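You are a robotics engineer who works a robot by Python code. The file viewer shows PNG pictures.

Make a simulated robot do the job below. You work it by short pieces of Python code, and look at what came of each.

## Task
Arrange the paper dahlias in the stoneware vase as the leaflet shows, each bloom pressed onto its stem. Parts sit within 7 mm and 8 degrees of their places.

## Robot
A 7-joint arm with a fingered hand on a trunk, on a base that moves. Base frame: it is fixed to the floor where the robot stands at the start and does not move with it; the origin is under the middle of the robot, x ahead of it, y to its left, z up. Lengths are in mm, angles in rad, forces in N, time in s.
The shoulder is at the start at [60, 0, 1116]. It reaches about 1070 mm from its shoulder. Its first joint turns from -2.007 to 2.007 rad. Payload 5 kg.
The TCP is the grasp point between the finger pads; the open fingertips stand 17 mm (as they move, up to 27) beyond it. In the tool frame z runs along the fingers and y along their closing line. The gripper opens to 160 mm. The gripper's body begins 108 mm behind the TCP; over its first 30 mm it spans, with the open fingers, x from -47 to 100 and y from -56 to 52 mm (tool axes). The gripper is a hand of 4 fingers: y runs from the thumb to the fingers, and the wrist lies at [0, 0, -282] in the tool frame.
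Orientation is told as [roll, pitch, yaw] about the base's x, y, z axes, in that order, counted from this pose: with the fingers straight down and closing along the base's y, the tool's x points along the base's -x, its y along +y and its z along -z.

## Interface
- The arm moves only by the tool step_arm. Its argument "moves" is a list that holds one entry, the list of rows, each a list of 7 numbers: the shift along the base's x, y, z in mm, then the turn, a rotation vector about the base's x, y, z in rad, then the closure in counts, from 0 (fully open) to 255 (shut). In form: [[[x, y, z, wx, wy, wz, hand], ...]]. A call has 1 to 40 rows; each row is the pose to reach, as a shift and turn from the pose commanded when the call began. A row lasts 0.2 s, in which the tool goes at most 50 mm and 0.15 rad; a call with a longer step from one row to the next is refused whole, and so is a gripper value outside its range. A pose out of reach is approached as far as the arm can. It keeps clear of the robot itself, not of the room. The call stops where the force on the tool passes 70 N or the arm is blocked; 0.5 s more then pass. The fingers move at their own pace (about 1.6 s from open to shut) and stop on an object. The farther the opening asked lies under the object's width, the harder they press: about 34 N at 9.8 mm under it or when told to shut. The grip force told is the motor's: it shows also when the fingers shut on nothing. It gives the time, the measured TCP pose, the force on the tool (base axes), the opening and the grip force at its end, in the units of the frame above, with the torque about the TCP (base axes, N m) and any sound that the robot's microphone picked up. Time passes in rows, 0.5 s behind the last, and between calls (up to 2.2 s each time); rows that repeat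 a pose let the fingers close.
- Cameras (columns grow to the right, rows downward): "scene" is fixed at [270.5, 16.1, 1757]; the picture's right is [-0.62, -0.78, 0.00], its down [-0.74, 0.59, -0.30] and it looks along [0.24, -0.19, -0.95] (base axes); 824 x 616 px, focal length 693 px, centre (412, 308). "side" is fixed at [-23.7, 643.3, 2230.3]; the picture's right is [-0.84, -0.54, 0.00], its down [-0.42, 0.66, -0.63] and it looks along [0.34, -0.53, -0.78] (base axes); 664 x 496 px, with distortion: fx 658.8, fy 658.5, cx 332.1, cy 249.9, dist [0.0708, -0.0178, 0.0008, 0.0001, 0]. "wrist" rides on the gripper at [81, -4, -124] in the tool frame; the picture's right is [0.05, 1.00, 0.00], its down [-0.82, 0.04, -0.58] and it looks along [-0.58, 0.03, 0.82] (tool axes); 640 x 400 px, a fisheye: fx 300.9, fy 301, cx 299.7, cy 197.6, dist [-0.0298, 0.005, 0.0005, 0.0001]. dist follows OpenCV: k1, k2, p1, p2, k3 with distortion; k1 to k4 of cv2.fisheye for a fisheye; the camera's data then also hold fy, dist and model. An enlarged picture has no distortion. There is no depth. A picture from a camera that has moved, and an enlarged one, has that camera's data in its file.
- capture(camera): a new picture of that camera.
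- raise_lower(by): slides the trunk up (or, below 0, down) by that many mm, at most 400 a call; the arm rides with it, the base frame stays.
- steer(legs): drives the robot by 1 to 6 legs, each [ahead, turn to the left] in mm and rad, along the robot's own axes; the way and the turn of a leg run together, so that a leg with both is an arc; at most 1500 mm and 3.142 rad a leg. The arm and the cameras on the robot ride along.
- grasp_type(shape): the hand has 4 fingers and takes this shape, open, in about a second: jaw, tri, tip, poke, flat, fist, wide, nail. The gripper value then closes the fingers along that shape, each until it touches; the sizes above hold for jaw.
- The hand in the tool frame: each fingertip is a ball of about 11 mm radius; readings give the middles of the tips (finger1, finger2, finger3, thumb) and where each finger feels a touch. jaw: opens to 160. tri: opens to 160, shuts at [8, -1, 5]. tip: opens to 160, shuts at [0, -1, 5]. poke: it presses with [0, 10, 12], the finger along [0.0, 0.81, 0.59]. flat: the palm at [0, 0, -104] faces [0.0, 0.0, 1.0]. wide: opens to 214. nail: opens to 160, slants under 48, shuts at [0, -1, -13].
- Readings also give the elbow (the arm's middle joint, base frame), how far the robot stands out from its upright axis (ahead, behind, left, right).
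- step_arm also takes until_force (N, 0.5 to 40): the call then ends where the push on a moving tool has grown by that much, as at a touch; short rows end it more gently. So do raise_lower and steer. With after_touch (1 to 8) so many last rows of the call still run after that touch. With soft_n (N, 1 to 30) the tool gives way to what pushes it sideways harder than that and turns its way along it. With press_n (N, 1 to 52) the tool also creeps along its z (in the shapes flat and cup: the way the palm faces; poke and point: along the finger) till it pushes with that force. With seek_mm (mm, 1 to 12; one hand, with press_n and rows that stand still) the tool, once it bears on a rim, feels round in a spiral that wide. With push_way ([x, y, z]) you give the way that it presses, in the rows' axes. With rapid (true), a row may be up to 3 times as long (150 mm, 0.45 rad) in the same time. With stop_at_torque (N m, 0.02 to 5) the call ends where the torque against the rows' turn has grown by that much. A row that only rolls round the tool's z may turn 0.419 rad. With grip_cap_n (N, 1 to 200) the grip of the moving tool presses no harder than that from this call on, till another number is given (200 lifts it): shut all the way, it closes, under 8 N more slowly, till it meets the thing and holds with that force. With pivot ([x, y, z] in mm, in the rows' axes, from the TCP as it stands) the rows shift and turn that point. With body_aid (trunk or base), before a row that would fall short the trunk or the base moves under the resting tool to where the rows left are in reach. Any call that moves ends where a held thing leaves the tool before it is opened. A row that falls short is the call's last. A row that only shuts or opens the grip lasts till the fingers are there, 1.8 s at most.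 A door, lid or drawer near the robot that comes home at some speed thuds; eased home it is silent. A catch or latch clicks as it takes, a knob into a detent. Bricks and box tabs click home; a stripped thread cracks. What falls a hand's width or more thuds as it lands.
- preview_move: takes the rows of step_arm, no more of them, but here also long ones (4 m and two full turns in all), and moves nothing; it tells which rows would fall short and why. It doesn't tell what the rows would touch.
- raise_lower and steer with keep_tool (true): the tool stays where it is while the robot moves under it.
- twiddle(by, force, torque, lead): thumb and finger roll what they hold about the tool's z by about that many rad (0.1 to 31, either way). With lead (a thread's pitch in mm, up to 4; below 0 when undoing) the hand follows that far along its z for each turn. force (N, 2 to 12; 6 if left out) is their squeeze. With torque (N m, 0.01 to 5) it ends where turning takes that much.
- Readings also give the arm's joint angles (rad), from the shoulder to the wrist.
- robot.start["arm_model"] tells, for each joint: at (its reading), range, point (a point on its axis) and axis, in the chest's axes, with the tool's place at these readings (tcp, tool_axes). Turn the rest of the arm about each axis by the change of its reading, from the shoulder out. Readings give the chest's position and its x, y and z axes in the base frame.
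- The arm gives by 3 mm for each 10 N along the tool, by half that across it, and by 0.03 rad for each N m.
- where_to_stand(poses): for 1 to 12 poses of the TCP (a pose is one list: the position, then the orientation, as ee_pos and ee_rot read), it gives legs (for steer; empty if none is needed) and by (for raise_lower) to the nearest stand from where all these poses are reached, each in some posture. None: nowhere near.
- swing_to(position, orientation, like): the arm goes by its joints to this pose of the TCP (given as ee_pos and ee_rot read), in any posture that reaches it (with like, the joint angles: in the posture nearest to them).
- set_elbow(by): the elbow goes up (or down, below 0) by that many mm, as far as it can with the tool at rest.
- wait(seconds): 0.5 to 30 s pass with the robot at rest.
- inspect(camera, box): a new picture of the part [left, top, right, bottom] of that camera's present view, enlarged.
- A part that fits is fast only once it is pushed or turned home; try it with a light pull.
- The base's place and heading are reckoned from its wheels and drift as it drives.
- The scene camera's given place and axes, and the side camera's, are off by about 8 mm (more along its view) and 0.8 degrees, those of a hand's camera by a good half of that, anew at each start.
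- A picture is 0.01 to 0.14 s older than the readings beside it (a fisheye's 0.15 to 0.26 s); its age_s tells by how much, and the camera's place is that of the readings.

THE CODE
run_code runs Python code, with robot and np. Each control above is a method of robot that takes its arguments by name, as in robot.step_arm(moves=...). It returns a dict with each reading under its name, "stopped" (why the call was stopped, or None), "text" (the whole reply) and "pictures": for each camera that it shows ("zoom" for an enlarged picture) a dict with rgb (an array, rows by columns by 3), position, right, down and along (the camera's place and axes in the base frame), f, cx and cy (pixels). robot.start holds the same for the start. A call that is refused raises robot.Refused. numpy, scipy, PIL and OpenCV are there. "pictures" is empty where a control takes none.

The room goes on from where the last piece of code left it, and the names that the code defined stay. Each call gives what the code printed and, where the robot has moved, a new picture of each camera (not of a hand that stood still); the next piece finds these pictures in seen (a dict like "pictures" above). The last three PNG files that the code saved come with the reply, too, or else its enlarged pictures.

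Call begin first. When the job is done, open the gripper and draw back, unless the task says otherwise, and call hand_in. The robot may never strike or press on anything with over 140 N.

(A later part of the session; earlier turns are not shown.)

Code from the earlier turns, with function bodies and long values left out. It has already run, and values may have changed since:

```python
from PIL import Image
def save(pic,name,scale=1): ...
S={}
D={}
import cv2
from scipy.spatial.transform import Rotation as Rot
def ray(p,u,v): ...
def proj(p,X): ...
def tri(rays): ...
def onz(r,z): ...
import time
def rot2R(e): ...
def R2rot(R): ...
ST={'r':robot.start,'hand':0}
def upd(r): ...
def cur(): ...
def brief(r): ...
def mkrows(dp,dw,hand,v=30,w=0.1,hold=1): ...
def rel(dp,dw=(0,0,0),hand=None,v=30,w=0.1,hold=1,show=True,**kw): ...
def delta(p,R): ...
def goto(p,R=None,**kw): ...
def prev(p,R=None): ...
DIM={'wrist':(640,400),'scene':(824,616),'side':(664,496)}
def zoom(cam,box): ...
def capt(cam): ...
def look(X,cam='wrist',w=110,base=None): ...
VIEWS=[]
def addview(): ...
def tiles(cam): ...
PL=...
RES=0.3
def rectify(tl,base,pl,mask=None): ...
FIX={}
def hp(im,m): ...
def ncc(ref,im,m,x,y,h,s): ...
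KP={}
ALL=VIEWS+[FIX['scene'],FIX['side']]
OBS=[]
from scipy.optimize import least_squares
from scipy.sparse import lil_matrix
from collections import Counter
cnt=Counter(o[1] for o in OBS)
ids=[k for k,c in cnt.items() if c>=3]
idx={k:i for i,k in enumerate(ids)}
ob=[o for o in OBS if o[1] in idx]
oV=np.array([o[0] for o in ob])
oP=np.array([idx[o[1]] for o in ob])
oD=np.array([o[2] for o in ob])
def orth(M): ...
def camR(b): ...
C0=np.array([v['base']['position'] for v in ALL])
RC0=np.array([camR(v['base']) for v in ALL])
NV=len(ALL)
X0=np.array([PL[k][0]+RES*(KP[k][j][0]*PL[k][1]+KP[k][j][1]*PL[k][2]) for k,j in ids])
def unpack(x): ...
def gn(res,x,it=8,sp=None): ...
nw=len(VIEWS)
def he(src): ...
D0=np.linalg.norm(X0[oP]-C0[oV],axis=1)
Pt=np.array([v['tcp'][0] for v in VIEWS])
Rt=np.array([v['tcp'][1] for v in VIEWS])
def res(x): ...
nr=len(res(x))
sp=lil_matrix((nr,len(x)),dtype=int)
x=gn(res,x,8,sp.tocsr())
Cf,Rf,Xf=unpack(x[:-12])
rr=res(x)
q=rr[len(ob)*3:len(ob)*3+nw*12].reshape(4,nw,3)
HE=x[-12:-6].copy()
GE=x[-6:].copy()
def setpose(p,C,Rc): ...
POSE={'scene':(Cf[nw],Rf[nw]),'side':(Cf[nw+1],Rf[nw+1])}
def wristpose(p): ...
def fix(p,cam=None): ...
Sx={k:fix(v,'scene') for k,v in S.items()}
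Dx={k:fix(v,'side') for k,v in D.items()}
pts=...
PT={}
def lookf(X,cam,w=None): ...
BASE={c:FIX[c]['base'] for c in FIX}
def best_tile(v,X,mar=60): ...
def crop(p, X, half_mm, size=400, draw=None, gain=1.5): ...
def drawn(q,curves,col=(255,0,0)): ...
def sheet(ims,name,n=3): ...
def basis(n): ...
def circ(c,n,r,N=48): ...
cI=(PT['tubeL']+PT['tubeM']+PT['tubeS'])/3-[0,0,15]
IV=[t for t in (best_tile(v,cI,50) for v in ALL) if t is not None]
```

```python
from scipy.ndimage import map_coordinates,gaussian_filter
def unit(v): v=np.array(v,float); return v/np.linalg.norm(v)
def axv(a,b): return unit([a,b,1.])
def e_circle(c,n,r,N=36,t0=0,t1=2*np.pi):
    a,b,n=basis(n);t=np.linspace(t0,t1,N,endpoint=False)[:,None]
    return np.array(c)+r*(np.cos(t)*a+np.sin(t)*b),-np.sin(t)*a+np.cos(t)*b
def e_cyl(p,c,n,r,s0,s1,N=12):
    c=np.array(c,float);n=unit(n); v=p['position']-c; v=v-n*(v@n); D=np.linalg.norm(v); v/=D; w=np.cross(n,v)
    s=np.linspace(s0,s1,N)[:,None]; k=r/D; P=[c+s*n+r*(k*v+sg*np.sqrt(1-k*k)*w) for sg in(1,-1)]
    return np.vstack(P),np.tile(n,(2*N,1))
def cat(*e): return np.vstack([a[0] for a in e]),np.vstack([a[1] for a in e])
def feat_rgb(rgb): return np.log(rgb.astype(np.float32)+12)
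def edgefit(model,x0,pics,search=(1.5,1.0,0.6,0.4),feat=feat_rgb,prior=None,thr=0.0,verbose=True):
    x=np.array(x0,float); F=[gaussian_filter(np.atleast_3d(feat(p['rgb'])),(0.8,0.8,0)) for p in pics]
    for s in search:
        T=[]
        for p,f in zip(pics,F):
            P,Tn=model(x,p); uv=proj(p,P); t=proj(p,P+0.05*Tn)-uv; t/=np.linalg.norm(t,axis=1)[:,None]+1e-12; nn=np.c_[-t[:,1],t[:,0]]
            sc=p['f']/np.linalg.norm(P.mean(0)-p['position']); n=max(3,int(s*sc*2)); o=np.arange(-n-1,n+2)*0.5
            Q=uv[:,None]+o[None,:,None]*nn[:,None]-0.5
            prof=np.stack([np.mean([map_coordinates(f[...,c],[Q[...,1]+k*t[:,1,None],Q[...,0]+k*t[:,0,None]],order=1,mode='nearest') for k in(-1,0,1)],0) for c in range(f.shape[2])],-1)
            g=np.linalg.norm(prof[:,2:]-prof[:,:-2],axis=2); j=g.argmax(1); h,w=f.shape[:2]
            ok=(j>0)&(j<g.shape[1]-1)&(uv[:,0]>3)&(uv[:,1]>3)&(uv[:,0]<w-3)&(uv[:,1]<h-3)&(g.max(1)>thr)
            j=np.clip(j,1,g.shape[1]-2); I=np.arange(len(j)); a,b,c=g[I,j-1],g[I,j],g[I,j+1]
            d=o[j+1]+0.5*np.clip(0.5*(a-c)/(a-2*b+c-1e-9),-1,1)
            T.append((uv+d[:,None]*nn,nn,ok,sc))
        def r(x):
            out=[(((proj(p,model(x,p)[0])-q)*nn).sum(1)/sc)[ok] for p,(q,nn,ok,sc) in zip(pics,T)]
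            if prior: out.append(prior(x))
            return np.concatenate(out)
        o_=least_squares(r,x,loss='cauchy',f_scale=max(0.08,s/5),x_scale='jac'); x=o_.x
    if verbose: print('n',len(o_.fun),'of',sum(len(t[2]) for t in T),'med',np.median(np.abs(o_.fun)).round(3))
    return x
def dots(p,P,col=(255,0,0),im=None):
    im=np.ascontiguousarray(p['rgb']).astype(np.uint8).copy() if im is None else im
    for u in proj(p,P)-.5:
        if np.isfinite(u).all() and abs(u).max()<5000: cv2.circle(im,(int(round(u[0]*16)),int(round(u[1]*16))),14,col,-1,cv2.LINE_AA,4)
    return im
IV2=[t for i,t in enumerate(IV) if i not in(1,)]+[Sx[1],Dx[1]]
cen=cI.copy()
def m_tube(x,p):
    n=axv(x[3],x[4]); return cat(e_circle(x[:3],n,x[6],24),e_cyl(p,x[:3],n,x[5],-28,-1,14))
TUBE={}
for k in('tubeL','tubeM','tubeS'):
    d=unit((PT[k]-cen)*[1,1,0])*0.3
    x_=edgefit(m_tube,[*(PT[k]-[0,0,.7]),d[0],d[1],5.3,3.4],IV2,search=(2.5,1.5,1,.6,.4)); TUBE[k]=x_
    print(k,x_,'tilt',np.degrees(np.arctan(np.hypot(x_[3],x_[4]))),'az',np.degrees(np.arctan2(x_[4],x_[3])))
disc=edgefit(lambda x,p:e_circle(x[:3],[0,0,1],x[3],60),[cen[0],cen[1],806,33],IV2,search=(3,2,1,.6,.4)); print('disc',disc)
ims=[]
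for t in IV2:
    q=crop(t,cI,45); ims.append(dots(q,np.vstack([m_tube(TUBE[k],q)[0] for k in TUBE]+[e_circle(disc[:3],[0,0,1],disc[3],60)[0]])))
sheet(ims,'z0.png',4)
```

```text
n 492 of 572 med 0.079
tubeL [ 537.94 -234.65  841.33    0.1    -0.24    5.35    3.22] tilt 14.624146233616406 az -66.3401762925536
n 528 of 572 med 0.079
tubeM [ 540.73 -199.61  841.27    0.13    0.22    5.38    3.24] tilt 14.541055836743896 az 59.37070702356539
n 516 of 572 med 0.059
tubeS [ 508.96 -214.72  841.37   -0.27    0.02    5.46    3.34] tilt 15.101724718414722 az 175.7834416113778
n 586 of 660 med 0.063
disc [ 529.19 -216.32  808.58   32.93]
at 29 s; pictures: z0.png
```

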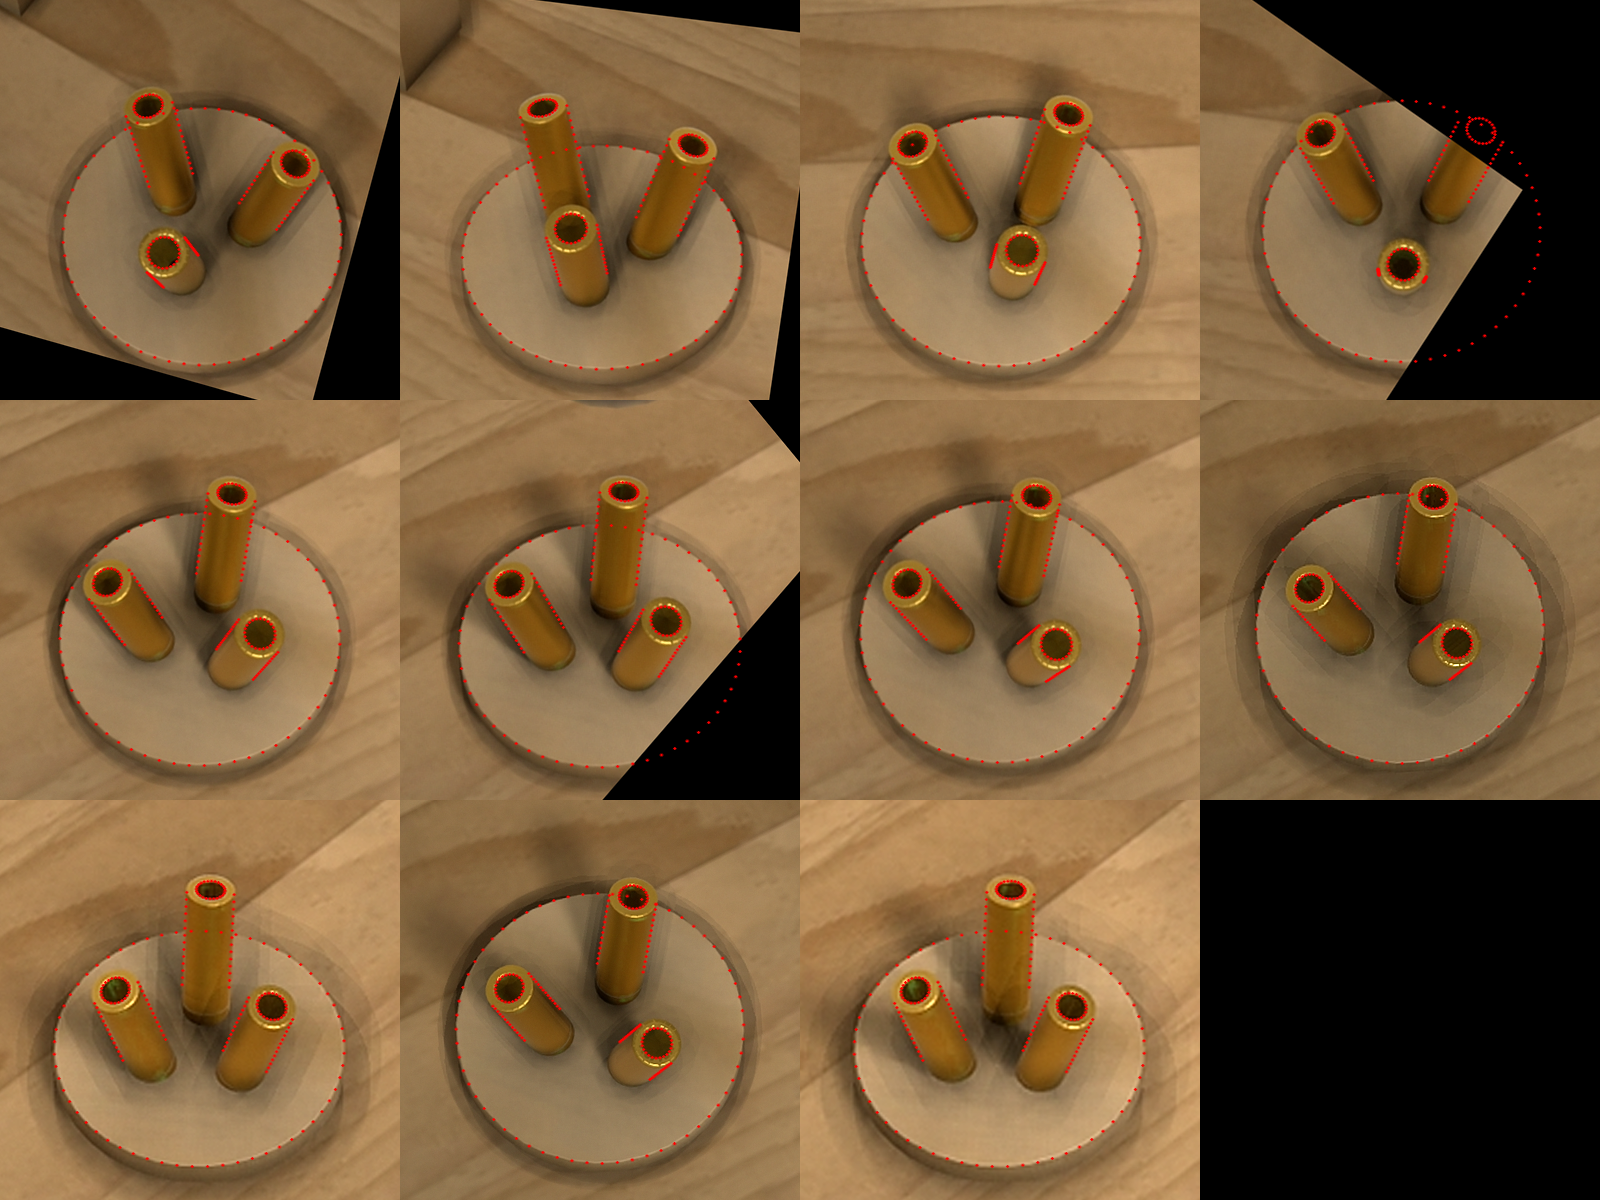

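```python
cV=np.array([479.,-50,897])
VV=[best_tile(ALL[i],cV,20) for i in(8,9,10,11,12)]; VV=[t for t in VV if t is not None]
VV+= [lookf(cV,'scene'),lookf(cV,'side')]
print(tri([ray(FIX['scene']['fb'],355,358),ray(FIX['side']['fb'],318.3,322.5)]))
c0=tri([ray(FIX['scene']['fb'],355,358),ray(FIX['side']['fb'],318.3,322.5)])[0]
sheet([drawn(crop(t,c0-[0,0,10],58,500),[circ(c0,[0,0,1],41),circ(c0,[0,0,1],35)]) for t in VV],'z0.png',4)
ims=[]
for X in (PT['pink'],PT['white']):
    L=[]
    for v in ALL:
        t=best_tile(v,X,40)
        if t is not None: L.append((abs(unit(X-t['position'])[2]),t))
    L.sort(key=lambda a:a[0]); print([round(a[0],2) for a in L]); ims+=[crop(t,X-[0,0,10],40)['rgb'] for _,t in L[:4]]
sheet(ims,'z1.png',4)
ims=[]
X=PT['stemL_top']-[0,0,35]
for v in ALL:
    t=best_tile(v,X,20)
    if t is not None: ims.append(crop(t,X,45)['rgb'])
sheet(ims,'z2.png',4)
```

```text
(array([479.12, -49.36, 900.78]), [0.4, 0.4])
[np.float64(0.68), np.float64(0.69), np.float64(0.7), np.float64(0.76), np.float64(0.77), np.float64(0.82), np.float64(0.82), np.float64(0.84), np.float64(0.85), np.float64(0.85), np.float64(0.88)]
[np.float64(0.73), np.float64(0.77), np.float64(0.77), np.float64(0.79), np.float64(0.84), np.float64(0.89), np.float64(0.9), np.float64(0.9), np.float64(0.93), np.float64(0.94), np.float64(0.96)]
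at 29 s; pictures: z0.png, z1.png, z2.png
```

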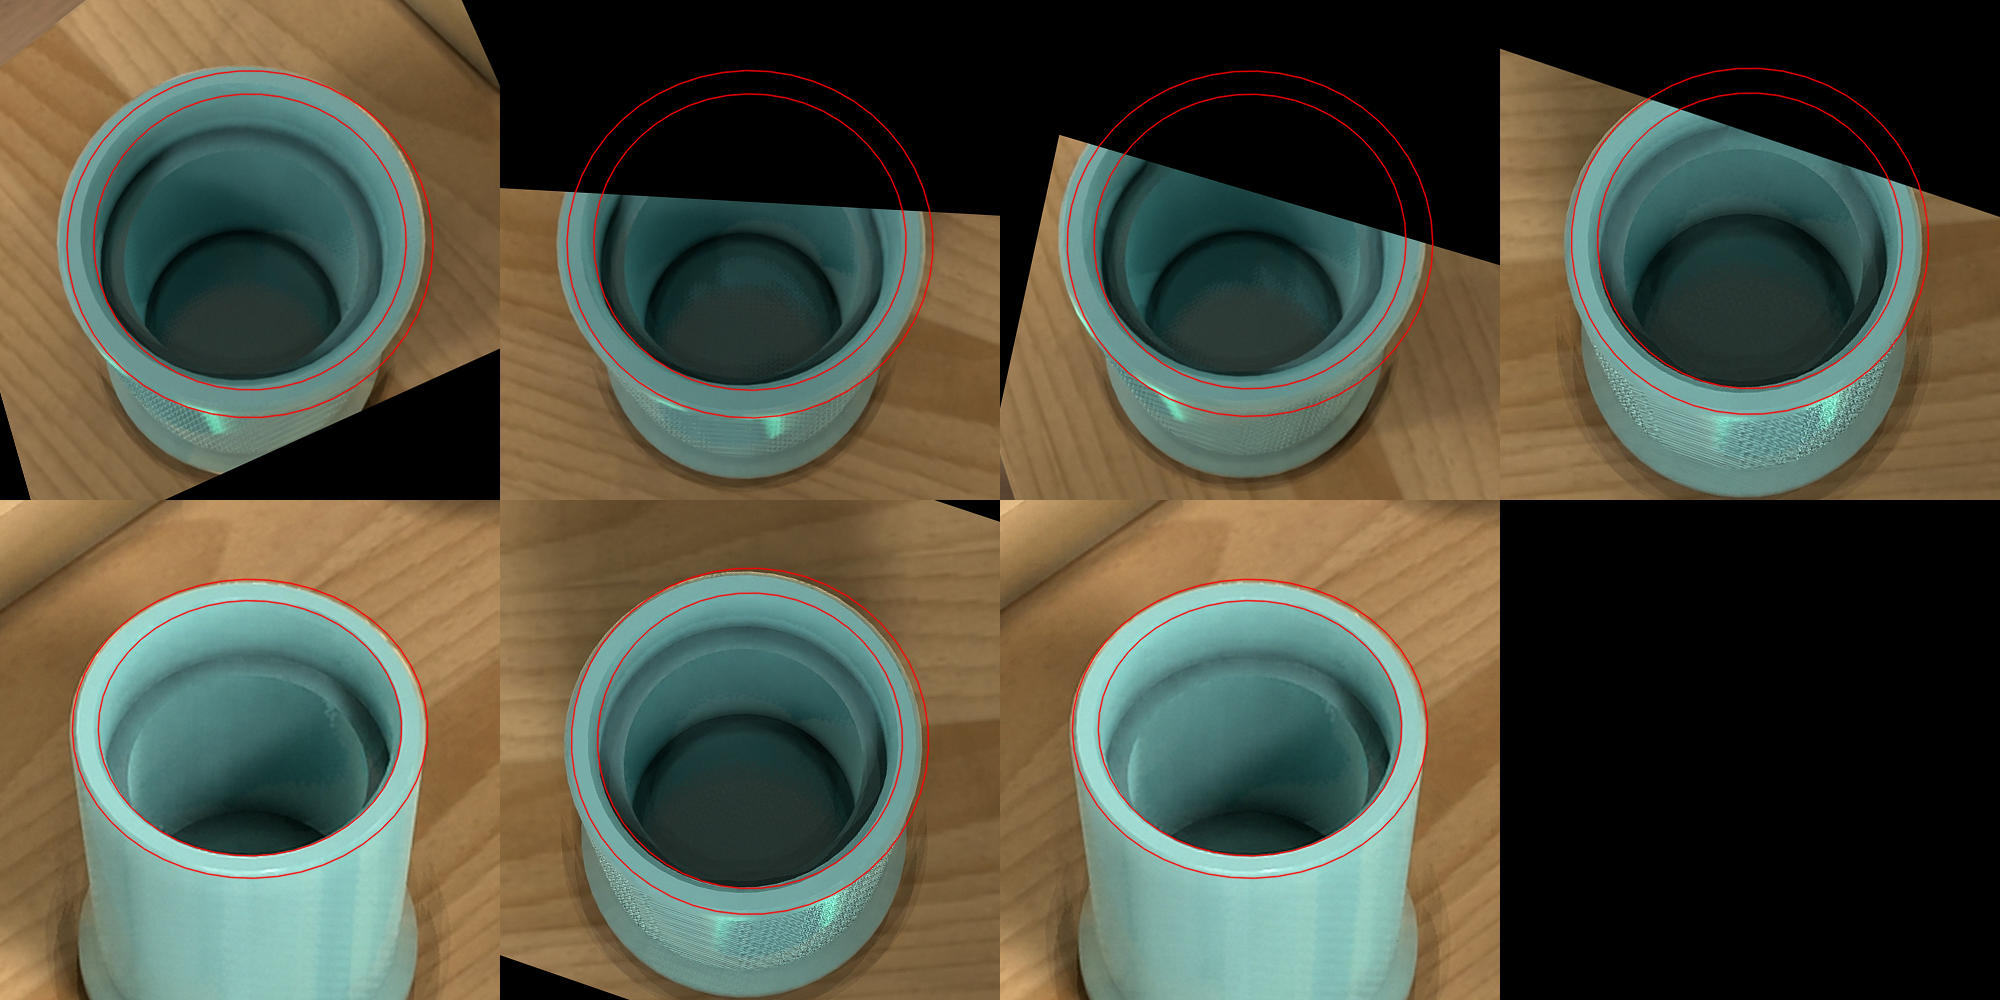

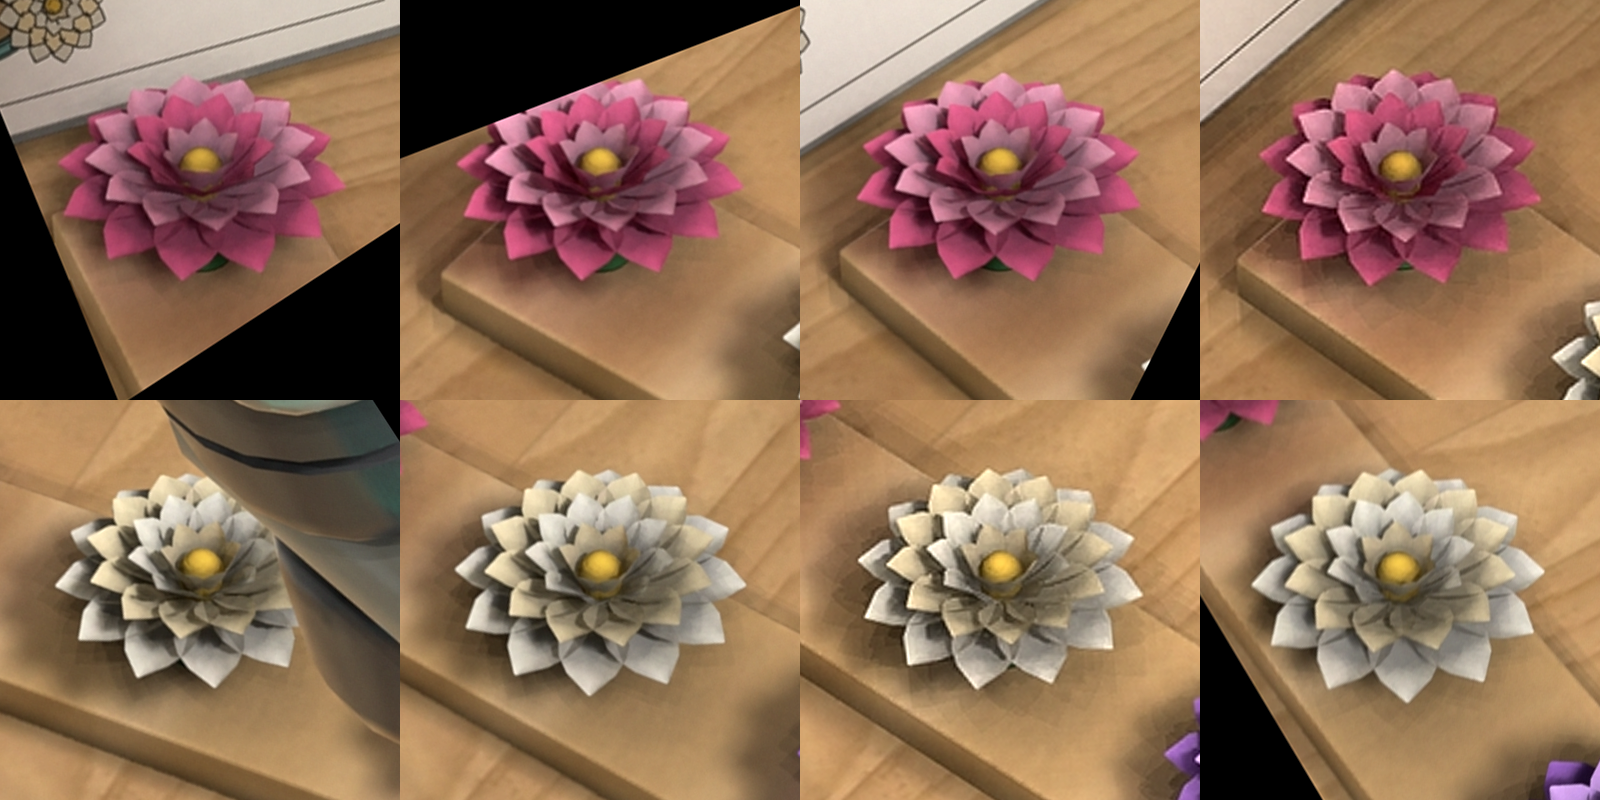

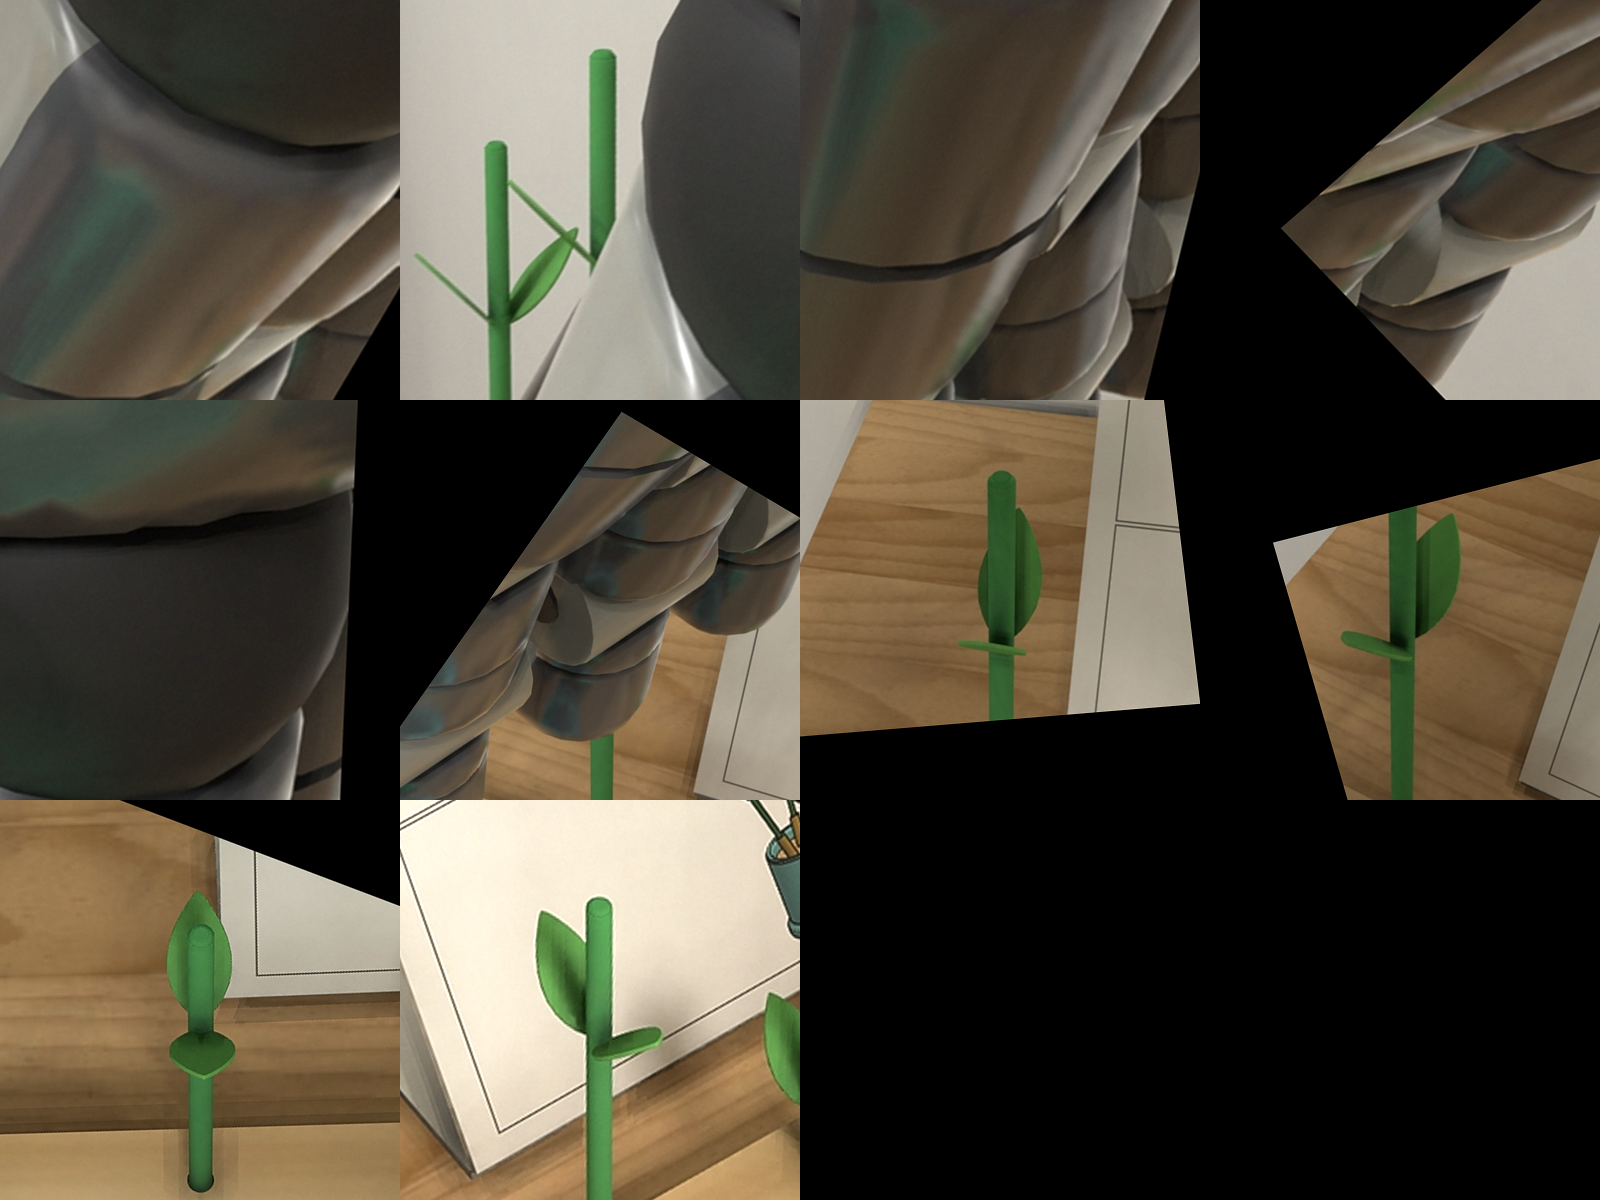

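```python
vase=edgefit(lambda x,p:e_circle(x[:3],[0,0,1],x[3],72),[479.8,-48.2,900.5,41.2],[VV[i] for i in(0,3,5,6)],search=(2,1.2,.8,.5)); print('vase outer',vase)
led=edgefit(lambda x,p:e_circle([vase[0],vase[1],x[0]],[0,0,1],x[1],72),[878,29],[VV[i] for i in(0,1,2,5)],search=(3,2,1.2,.8)); print('ledge',led)
sheet([drawn(crop(t,c0-[0,0,10],58,500),[circ(vase[:3],[0,0,1],vase[3]),circ([vase[0],vase[1],led[0]],[0,0,1],led[1]),circ([vase[0],vase[1],led[0]],[0,0,1],34)]) for t in (VV[0],VV[5],VV[6])],'z0.png',3)
ims=[]
for sh in('tri','tip'):
    r=upd(robot.grasp_type(shape=sh)); ST['hand']=0; print(sh,r['finger_gap'],r['fingertips'])
    for h in(150,200,230,245):
        r=rel([0,0,0],hand=h,hold=3,show=False); print(h,r['finger_gap'],r['grasp_force'],r['fingertips'])
        if h in(150,230): ims.append(capt('wrist')['rgb'])
sheet(ims,'z1.png',2)
tp=cur()[0]
sheet([crop(lookf(tp+[0,0,40],c,w),tp+[0,0,40],110,600)['rgb'] for c,w in(('scene',260),('side',150))],'z2.png',2)
```

```text
n 201 of 288 med 0.049
vase outer [478.37 -47.43 902.36  41.03]
n 184 of 288 med 0.279
ledge [879.17  28.79]
tri 159.8 [[30.2, 90.0, 5.7], [-0.4, 90.5, 6.1], [-29.8, 121.9, -13.1], [0.1, -93.0, 4.0]]
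150 65.8 0.2 [[29.5, 43.4, 5.8], [0.2, 43.5, 6.5], [-29.8, 125.4, -15.0], [0.1, -45.3, 3.5]]
200 33.7 0.0 [[30.4, 27.3, 6.1], [0.3, 26.7, 6.4], [-29.9, 116.1, -7.0], [0.0, -30.1, 3.6]]
230 15.8 0.1 [[30.4, 18.1, 5.4], [0.1, 17.3, 6.8], [-30.0, 125.0, -15.7], [0.2, -20.4, 3.8]]
245 6.3 0.1 [[30.0, 15.0, 5.7], [-0.6, 12.8, 5.4], [-30.2, 124.2, -13.5], [-0.8, -14.9, 3.7]]
tip 159.9 [[30.2, 114.3, -5.6], [0.8, 88.7, 7.1], [-30.3, 124.8, -14.7], [-0.2, -88.7, 5.9]]
150 65.3 0.0 [[30.0, 123.4, -14.3], [0.0, 42.8, 5.6], [-30.3, 124.8, -14.7], [0.2, -45.7, 3.5]]
200 33.6 0.1 [[30.3, 122.0, -11.7], [0.1, 27.8, 6.2], [-29.9, 123.7, -13.9], [-0.1, -28.9, 3.8]]
230 16.4 0.1 [[29.4, 124.3, -13.8], [0.3, 18.5, 6.2], [-30.0, 121.5, -11.9], [-0.2, -21.0, 4.3]]
245 5.3 0.1 [[29.7, 123.0, -13.3], [-0.2, 13.2, 5.5], [-30.5, 124.8, -14.7], [-0.8, -15.0, 3.8]]
at 48 s; pictures: scene, wrist, side, z0.png, z1.png, z2.png
```

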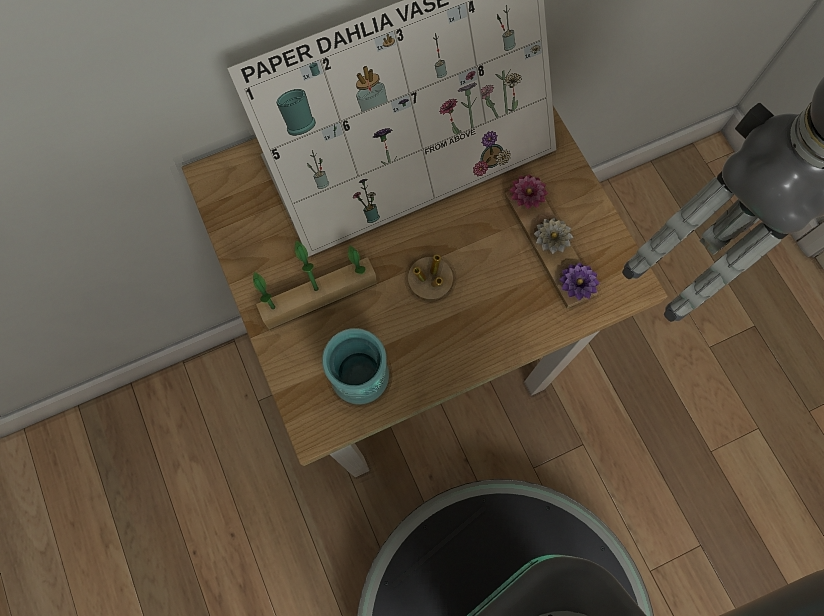

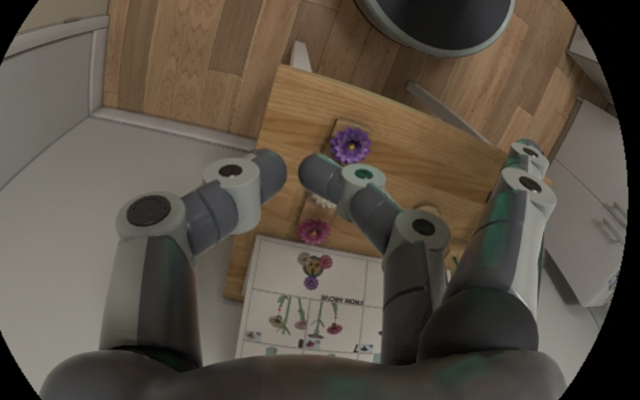

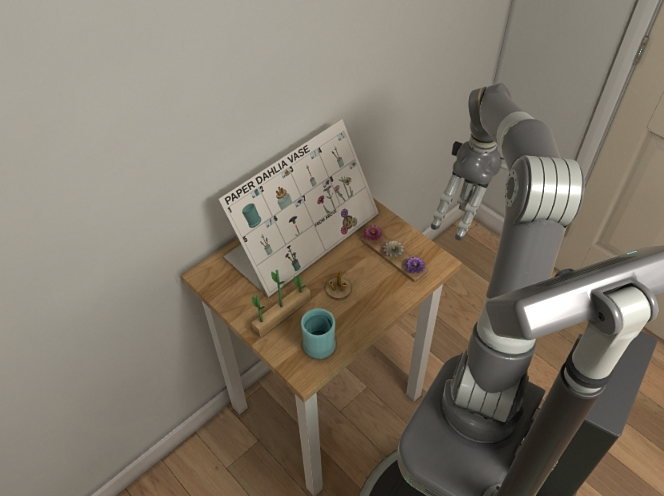

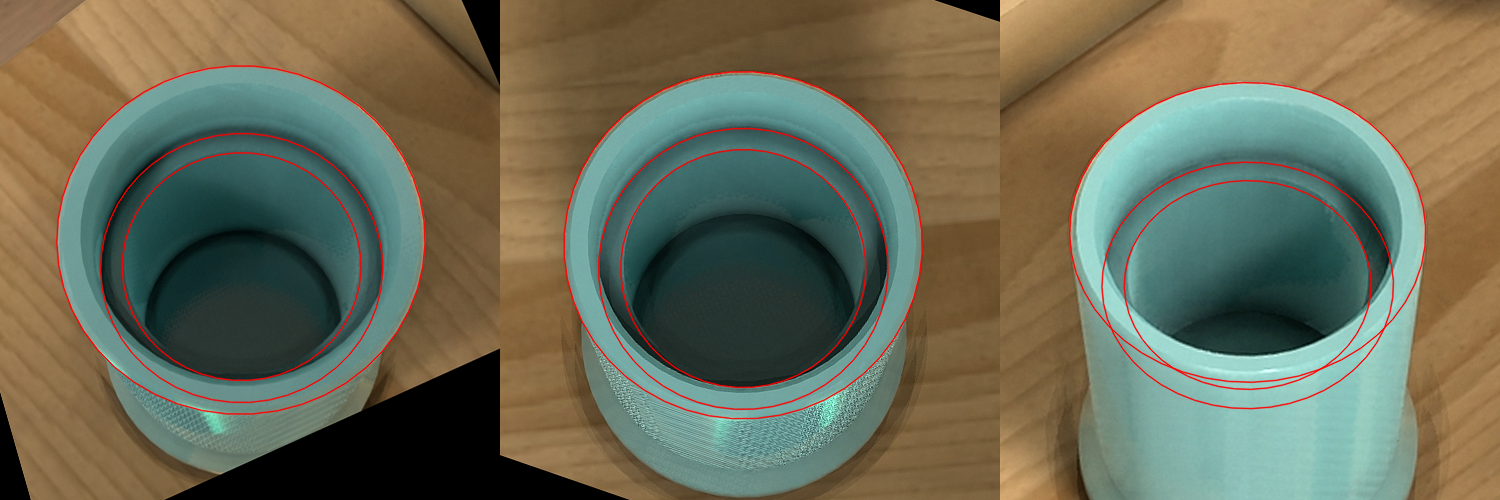

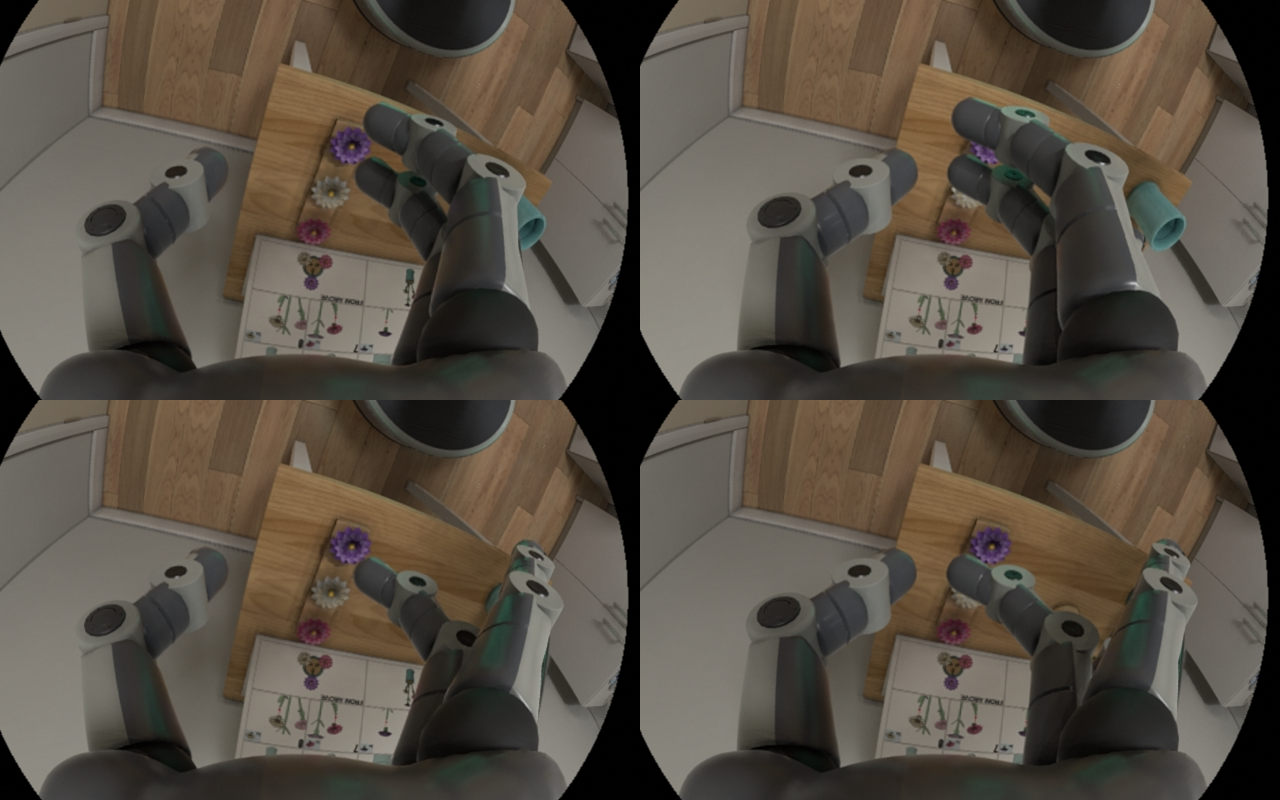

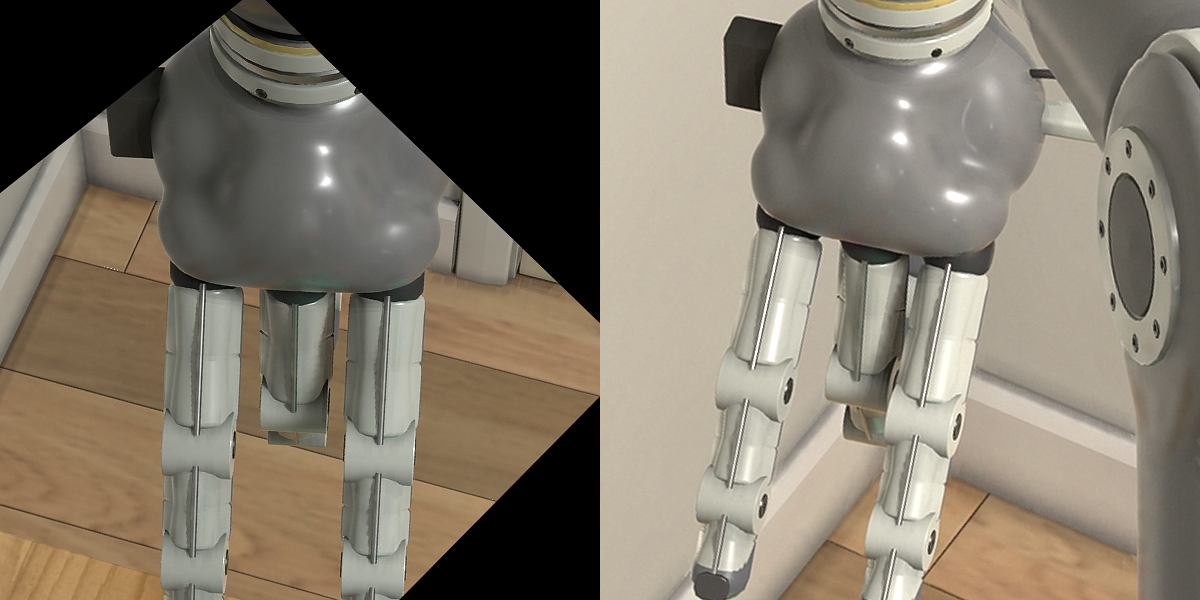

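```python
# true-plane orthophotos from the corrected scene camera
PL2={}
for k,pl in PL.items():
    Xk=Xf[[i for i,a in enumerate(ids) if a[0]==k]]; c=Xk.mean(0); n=np.linalg.svd(Xk-c)[2][2]
    o=pl[0]-n*((pl[0]-c)@n); a=unit(pl[1]-n*(pl[1]@n)); b_=np.cross(n,a); b_*=np.sign(b_@pl[2]); PL2[k]=(o,a,b_,pl[3],pl[4])
ORT={};MP=[]
for k,pl in PL2.items():
    im,m=rectify(FIX['scene']['ft'],None,pl); ORT[k]=hp(im,m); h=25 if k=='leaf' else 40
    for i,a in enumerate(ids):
        if a[0]==k:
            u=int(round((Xf[i]-pl[0])@pl[1]/RES)); v=int(round((Xf[i]-pl[0])@pl[2]/RES))
            if min(u,v)>h and u<m.shape[1]-h-1 and v<m.shape[0]-h-1: MP.append((k,pl[0]+RES*(u*pl[1]+v*pl[2]),ORT[k][v-h:v+h+1,u-h:u+h+1].copy(),h))
def localize(tl,s=16,verbose=True):
    C,Rc=tl[0]['position'].copy(),camR(tl[0]); ob_=[]
    G=[np.log(t['rgb'].astype(np.float32).mean(2)+10) for t in tl]
    for k,X,T,h in MP:
        pl=PL2[k]
        if (X-C)@Rc[:,2]<20: continue
        for t,g in zip(tl,G):
            u=proj(t,X)[0]; H,W=g.shape
            if min(u[0],u[1],W-u[0],H-u[1])<15: continue
            n=h+s+12; o=np.arange(-n,n+1)*RES; gx,gy=np.meshgrid(o,o)
            uv=(proj(t,X+gx.reshape(-1,1)*pl[1]+gy.reshape(-1,1)*pl[2])-.5).astype(np.float32)
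            P=cv2.remap(g,uv[:,0].reshape(gx.shape),uv[:,1].reshape(gx.shape),cv2.INTER_LINEAR,borderMode=cv2.BORDER_REPLICATE)
            P=(cv2.GaussianBlur(P,(0,0),1.2)-cv2.GaussianBlur(P,(0,0),6))[12:-12,12:-12]
            r=cv2.matchTemplate(P,T,cv2.TM_CCOEFF_NORMED); _,mx,_,(a,b)=cv2.minMaxLoc(r)
            if mx<0.6 or a in(0,2*s) or b in(0,2*s): continue
            Q=r[b-1:b+2,a-1:a+2]; gg=np.array([Q[1,2]-Q[1,0],Q[2,1]-Q[0,1]])/2; xy=(Q[2,2]+Q[0,0]-Q[0,2]-Q[2,0])/4
            Hs=np.array([[Q[1,2]+Q[1,0]-2*Q[1,1],xy],[xy,Q[2,1]+Q[0,1]-2*Q[1,1]]])
            if np.linalg.det(Hs)<=0: continue
            d=np.clip(-np.linalg.solve(Hs,gg),-1,1)
            Y=X+RES*((a-s+d[0])*pl[1]+(b-s+d[1])*pl[2]); ob_.append((X,Rc.T@unit(Y-C))); break
    if len(ob_)<6:
        print('localize: few points',len(ob_)); return C,Rc,False
    Xs=np.array([a[0] for a in ob_]);Ds=np.array([a[1] for a in ob_]); L=np.linalg.norm(Xs-C,axis=1)[:,None]
    def f(y):
        q=Xs-C-y[:3]; q/=np.linalg.norm(q,axis=1)[:,None]
        return np.r_[(np.cross(Ds@(Rc@Rot.from_rotvec(y[3:]/1000).as_matrix()).T,q)*L).ravel()/0.08,y[:3]/1.5,y[3:]/3]
    o=least_squares(f,np.zeros(6),loss='soft_l1'); o=least_squares(f,o.x,loss='cauchy')
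    if verbose: print('localize n',len(Xs),'med',(np.median(np.abs(o.fun[:-6]))*.08).round(3),'corr',o.x)
    return C+o.x[:3],Rc@Rot.from_rotvec(o.x[3:]/1000).as_matrix(),True
RG=Rot.from_rotvec(GE[3:]/1000).as_matrix()
NOW={}
def wloc(boxes=((150,0,310,160),(300,0,460,160),(170,160,330,320),(290,160,450,320))):
    b=capt('wrist'); tl=[fix(zoom('wrist',bx)) for bx in boxes]
    C,Rc,ok=localize(tl); Rt_=Rc@RG.T; pt=C-Rt_@GE[:3]
    NOW.update(C=C,Rc=Rc,p=pt,R=Rt_,base=setpose(b,C,Rc),tiles=[setpose(t,C,Rc) for t in tl],ok=ok)
    print('true tcp',pt,(R2rot(Rt_)*1000).round(1),' cmd-true',CMD['p']-pt,(Rot.from_matrix(CMD['R']@Rt_.T).as_rotvec()*1000).round(1)); return pt,Rt_
def wlook(X,w=110):
    u,v=proj(NOW['base'],X)[0]; l=np.clip(u-w/2,0,640-w); t=np.clip(v-w/2,0,400-w)
    return setpose(zoom('wrist',[l,t,l+w,t+w]),NOW['C'],NOW['Rc'])
# commanded-pose bookkeeping
CMD={'p':cur()[0],'R':cur()[1]}
def rel(dp,dw=(0,0,0),hand=None,v=30,w=0.1,hold=1,show=True,**kw):
    if hand is None: hand=ST['hand']
    rows=mkrows(np.array(dp,float),np.array(dw,float),hand,v,w,hold)
    r=upd(robot.step_arm(moves=[rows],**kw)); ST['hand']=hand
    if r['stopped'] or any(k in kw for k in('press_n','soft_n','seek_mm')): CMD['p'],CMD['R']=cur()
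    else: CMD['p']=CMD['p']+np.array(dp,float); CMD['R']=Rot.from_rotvec(dw).as_matrix()@CMD['R']
    if show: brief(r)
    return r
def delta(p,R):
    return np.array(p,float)-CMD['p'],(Rot.from_matrix(R@CMD['R'].T).as_rotvec() if R is not None else np.zeros(3))
def yawR(d): return rot2R([0,0,np.radians(d)])
b=fix(capt('wrist')); pt,Rt_=cur()
for px in[(148,210),(231,170),(423,228),(365,174)]:
    o,d=ray(b,*px); o=Rt_.T@(o-pt); d=Rt_.T@d; print(px,o+d*(12-o[0])/d[0])
goto([420,-330,1040],yawR(-90),hand=205,w=0.13)
r=goto([511,-217,960],yawR(-184.6),w=0.13,hold=3); print(r['joint angles'])
t0=time.time(); wloc(); print(time.time()-t0)
save(NOW['base'],'z0.png')
```

```text
(148, 210) [ 12.   -56.66 -45.09]
(231, 170) [ 12.   -28.54 -13.11]
(423, 228) [ 12.    49.11 -49.08]
(365, 174) [ 12.    32.83 -11.43]
t 51.1 pos [417.7, -331.1, 1039.8] rot [0.0, 0.002, -1.573] F [-0.2, -0.7, 0.4] T [0.01, 0.01, -0.01] gap 30.2 gf 0.0 stop None
t 54.4 pos [506.9, -218.7, 959.2] rot [0.005, -0.004, 3.062] F [1.1, -0.4, 0.5] T [0.01, -0.02, -0.04] gap 30.2 gf 0.1 stop None
[0.574, 0.361, 0.147, 1.916, -0.349, 1.018, 0.993]
localize n 50 med 0.013 corr [-1.33  0.39 -0.36 -1.64  0.14  2.88]
true tcp [ 505.72 -217.85  958.11] [   7.3   -4.7 3058.9]  cmd-true [5.28 0.85 1.89] [ 6.9 -5.3  2.4]
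8.189988851547241
at 54 s; pictures: scene, wrist, side, z0.png
```

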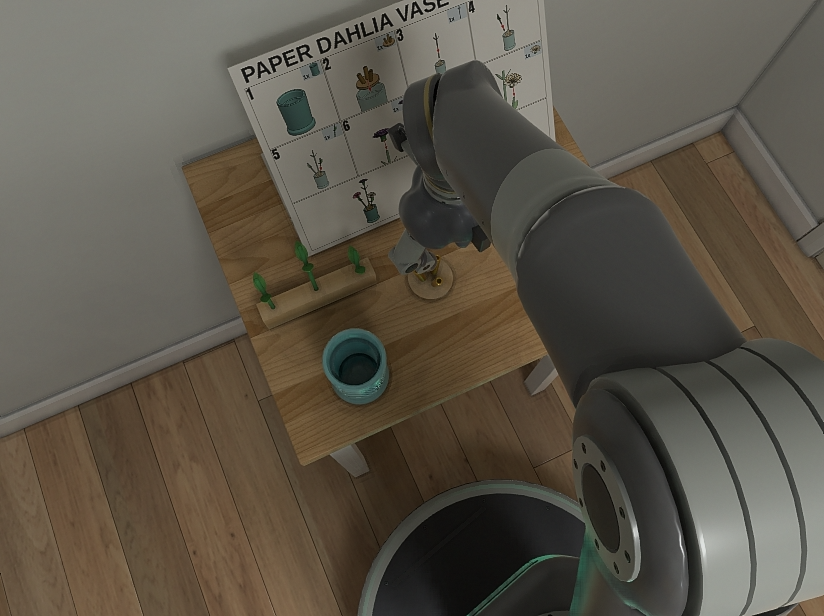

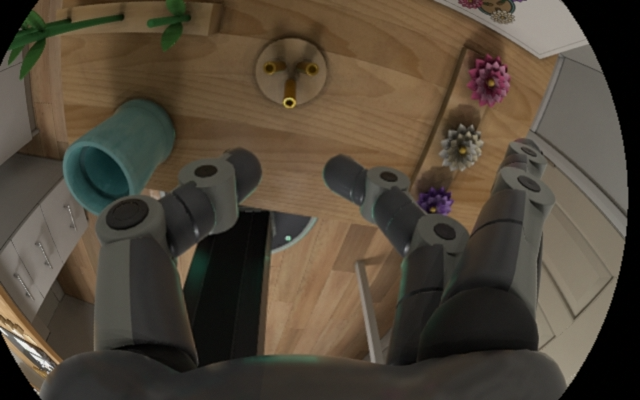

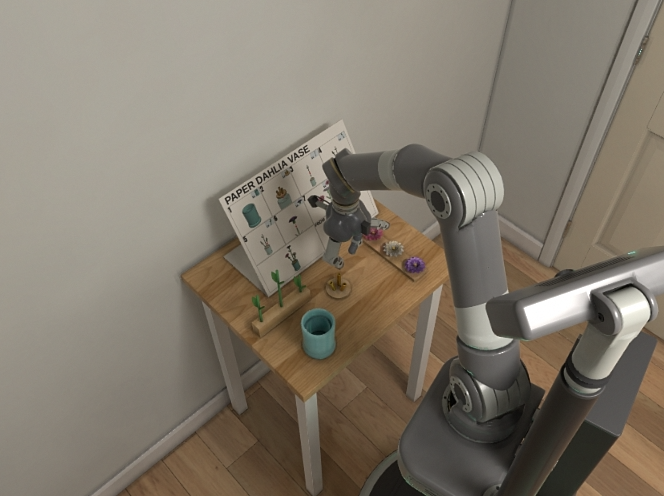

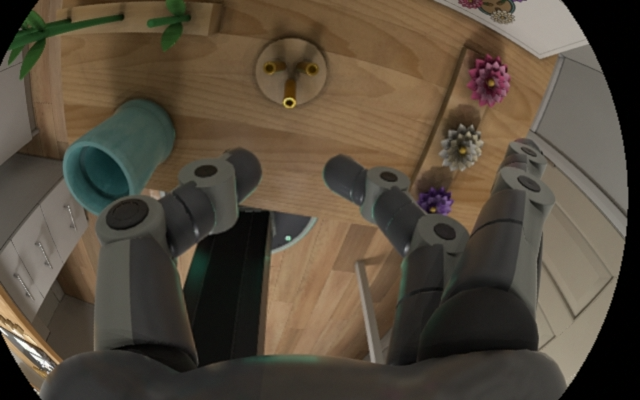

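```python
def correct(p,R,**kw):
    # move so that the last localized TCP pose becomes (p,R)
    return rel(np.array(p,float)-NOW['p'],Rot.from_matrix(R@NOW['R'].T).as_rotvec(),**kw)
PIN=np.array([0,-1,5.])
nS=axv(*TUBE['tubeS'][3:5]); gI=TUBE['tubeS'][:3]-8*nS; RI=yawR(-184.6); pI=gI-RI@PIN; print(gI,pI)
r=correct(pI+[0,0,28],RI,v=20,hold=3); print(r['fingertips'])
wloc(((150,0,310,150),(300,0,460,150),(220,190,380,350)))
def tips(): return NOW['p']+np.array(ST['r']['fingertips'])@NOW['R'].T
def sph(q,c,r=11): return circ(c,c-q['position'],r)
T_=tips(); print(T_)
q=wlook((T_[1]+T_[3])/2,190)
Image.fromarray(drawn(q,[sph(q,T_[1]),sph(q,T_[3]),gI[None]])).save('z0.png')
ims=[]
for c in('scene','side'):
    q=crop(lookf(T_[[1,3]].mean(0),c),T_[[1,3]].mean(0),60,600); ims.append(drawn(q,[sph(q,T_[1]),sph(q,T_[3]),gI[None]]))
sheet(ims,'z1.png',2)
```

```text
[ 511.04 -214.87  833.65] [ 510.96 -215.87  838.65]
t 56.1 pos [511.8, -216.0, 866.6] rot [-0.001, 0.002, 3.06] F [-0.8, 0.0, 0.7] T [0.0, 0.0, 0.01] gap 30.2 gf 0.0 stop None
[[29.7, 123.0, -13.3], [0.3, 26.0, 6.3], [-30.5, 124.8, -14.7], [-0.1, -27.5, 3.7]]
localize n 40 med 0.013 corr [-0.03 -0.06  0.23 -0.96  0.66 -1.53]
true tcp [ 510.43 -215.58  866.94] [  -0.7    0.7 3061.9]  cmd-true [5.81 0.57 1.6 ] [ 6.3 -4.5  1.8]
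[[ 530.23 -340.56  880.18]
 [ 508.66 -241.52  860.62]
 [ 470.08 -337.57  881.54]
 [ 512.52 -188.16  863.26]]
at 56 s; pictures: scene, wrist, side, z0.png, z1.png
```

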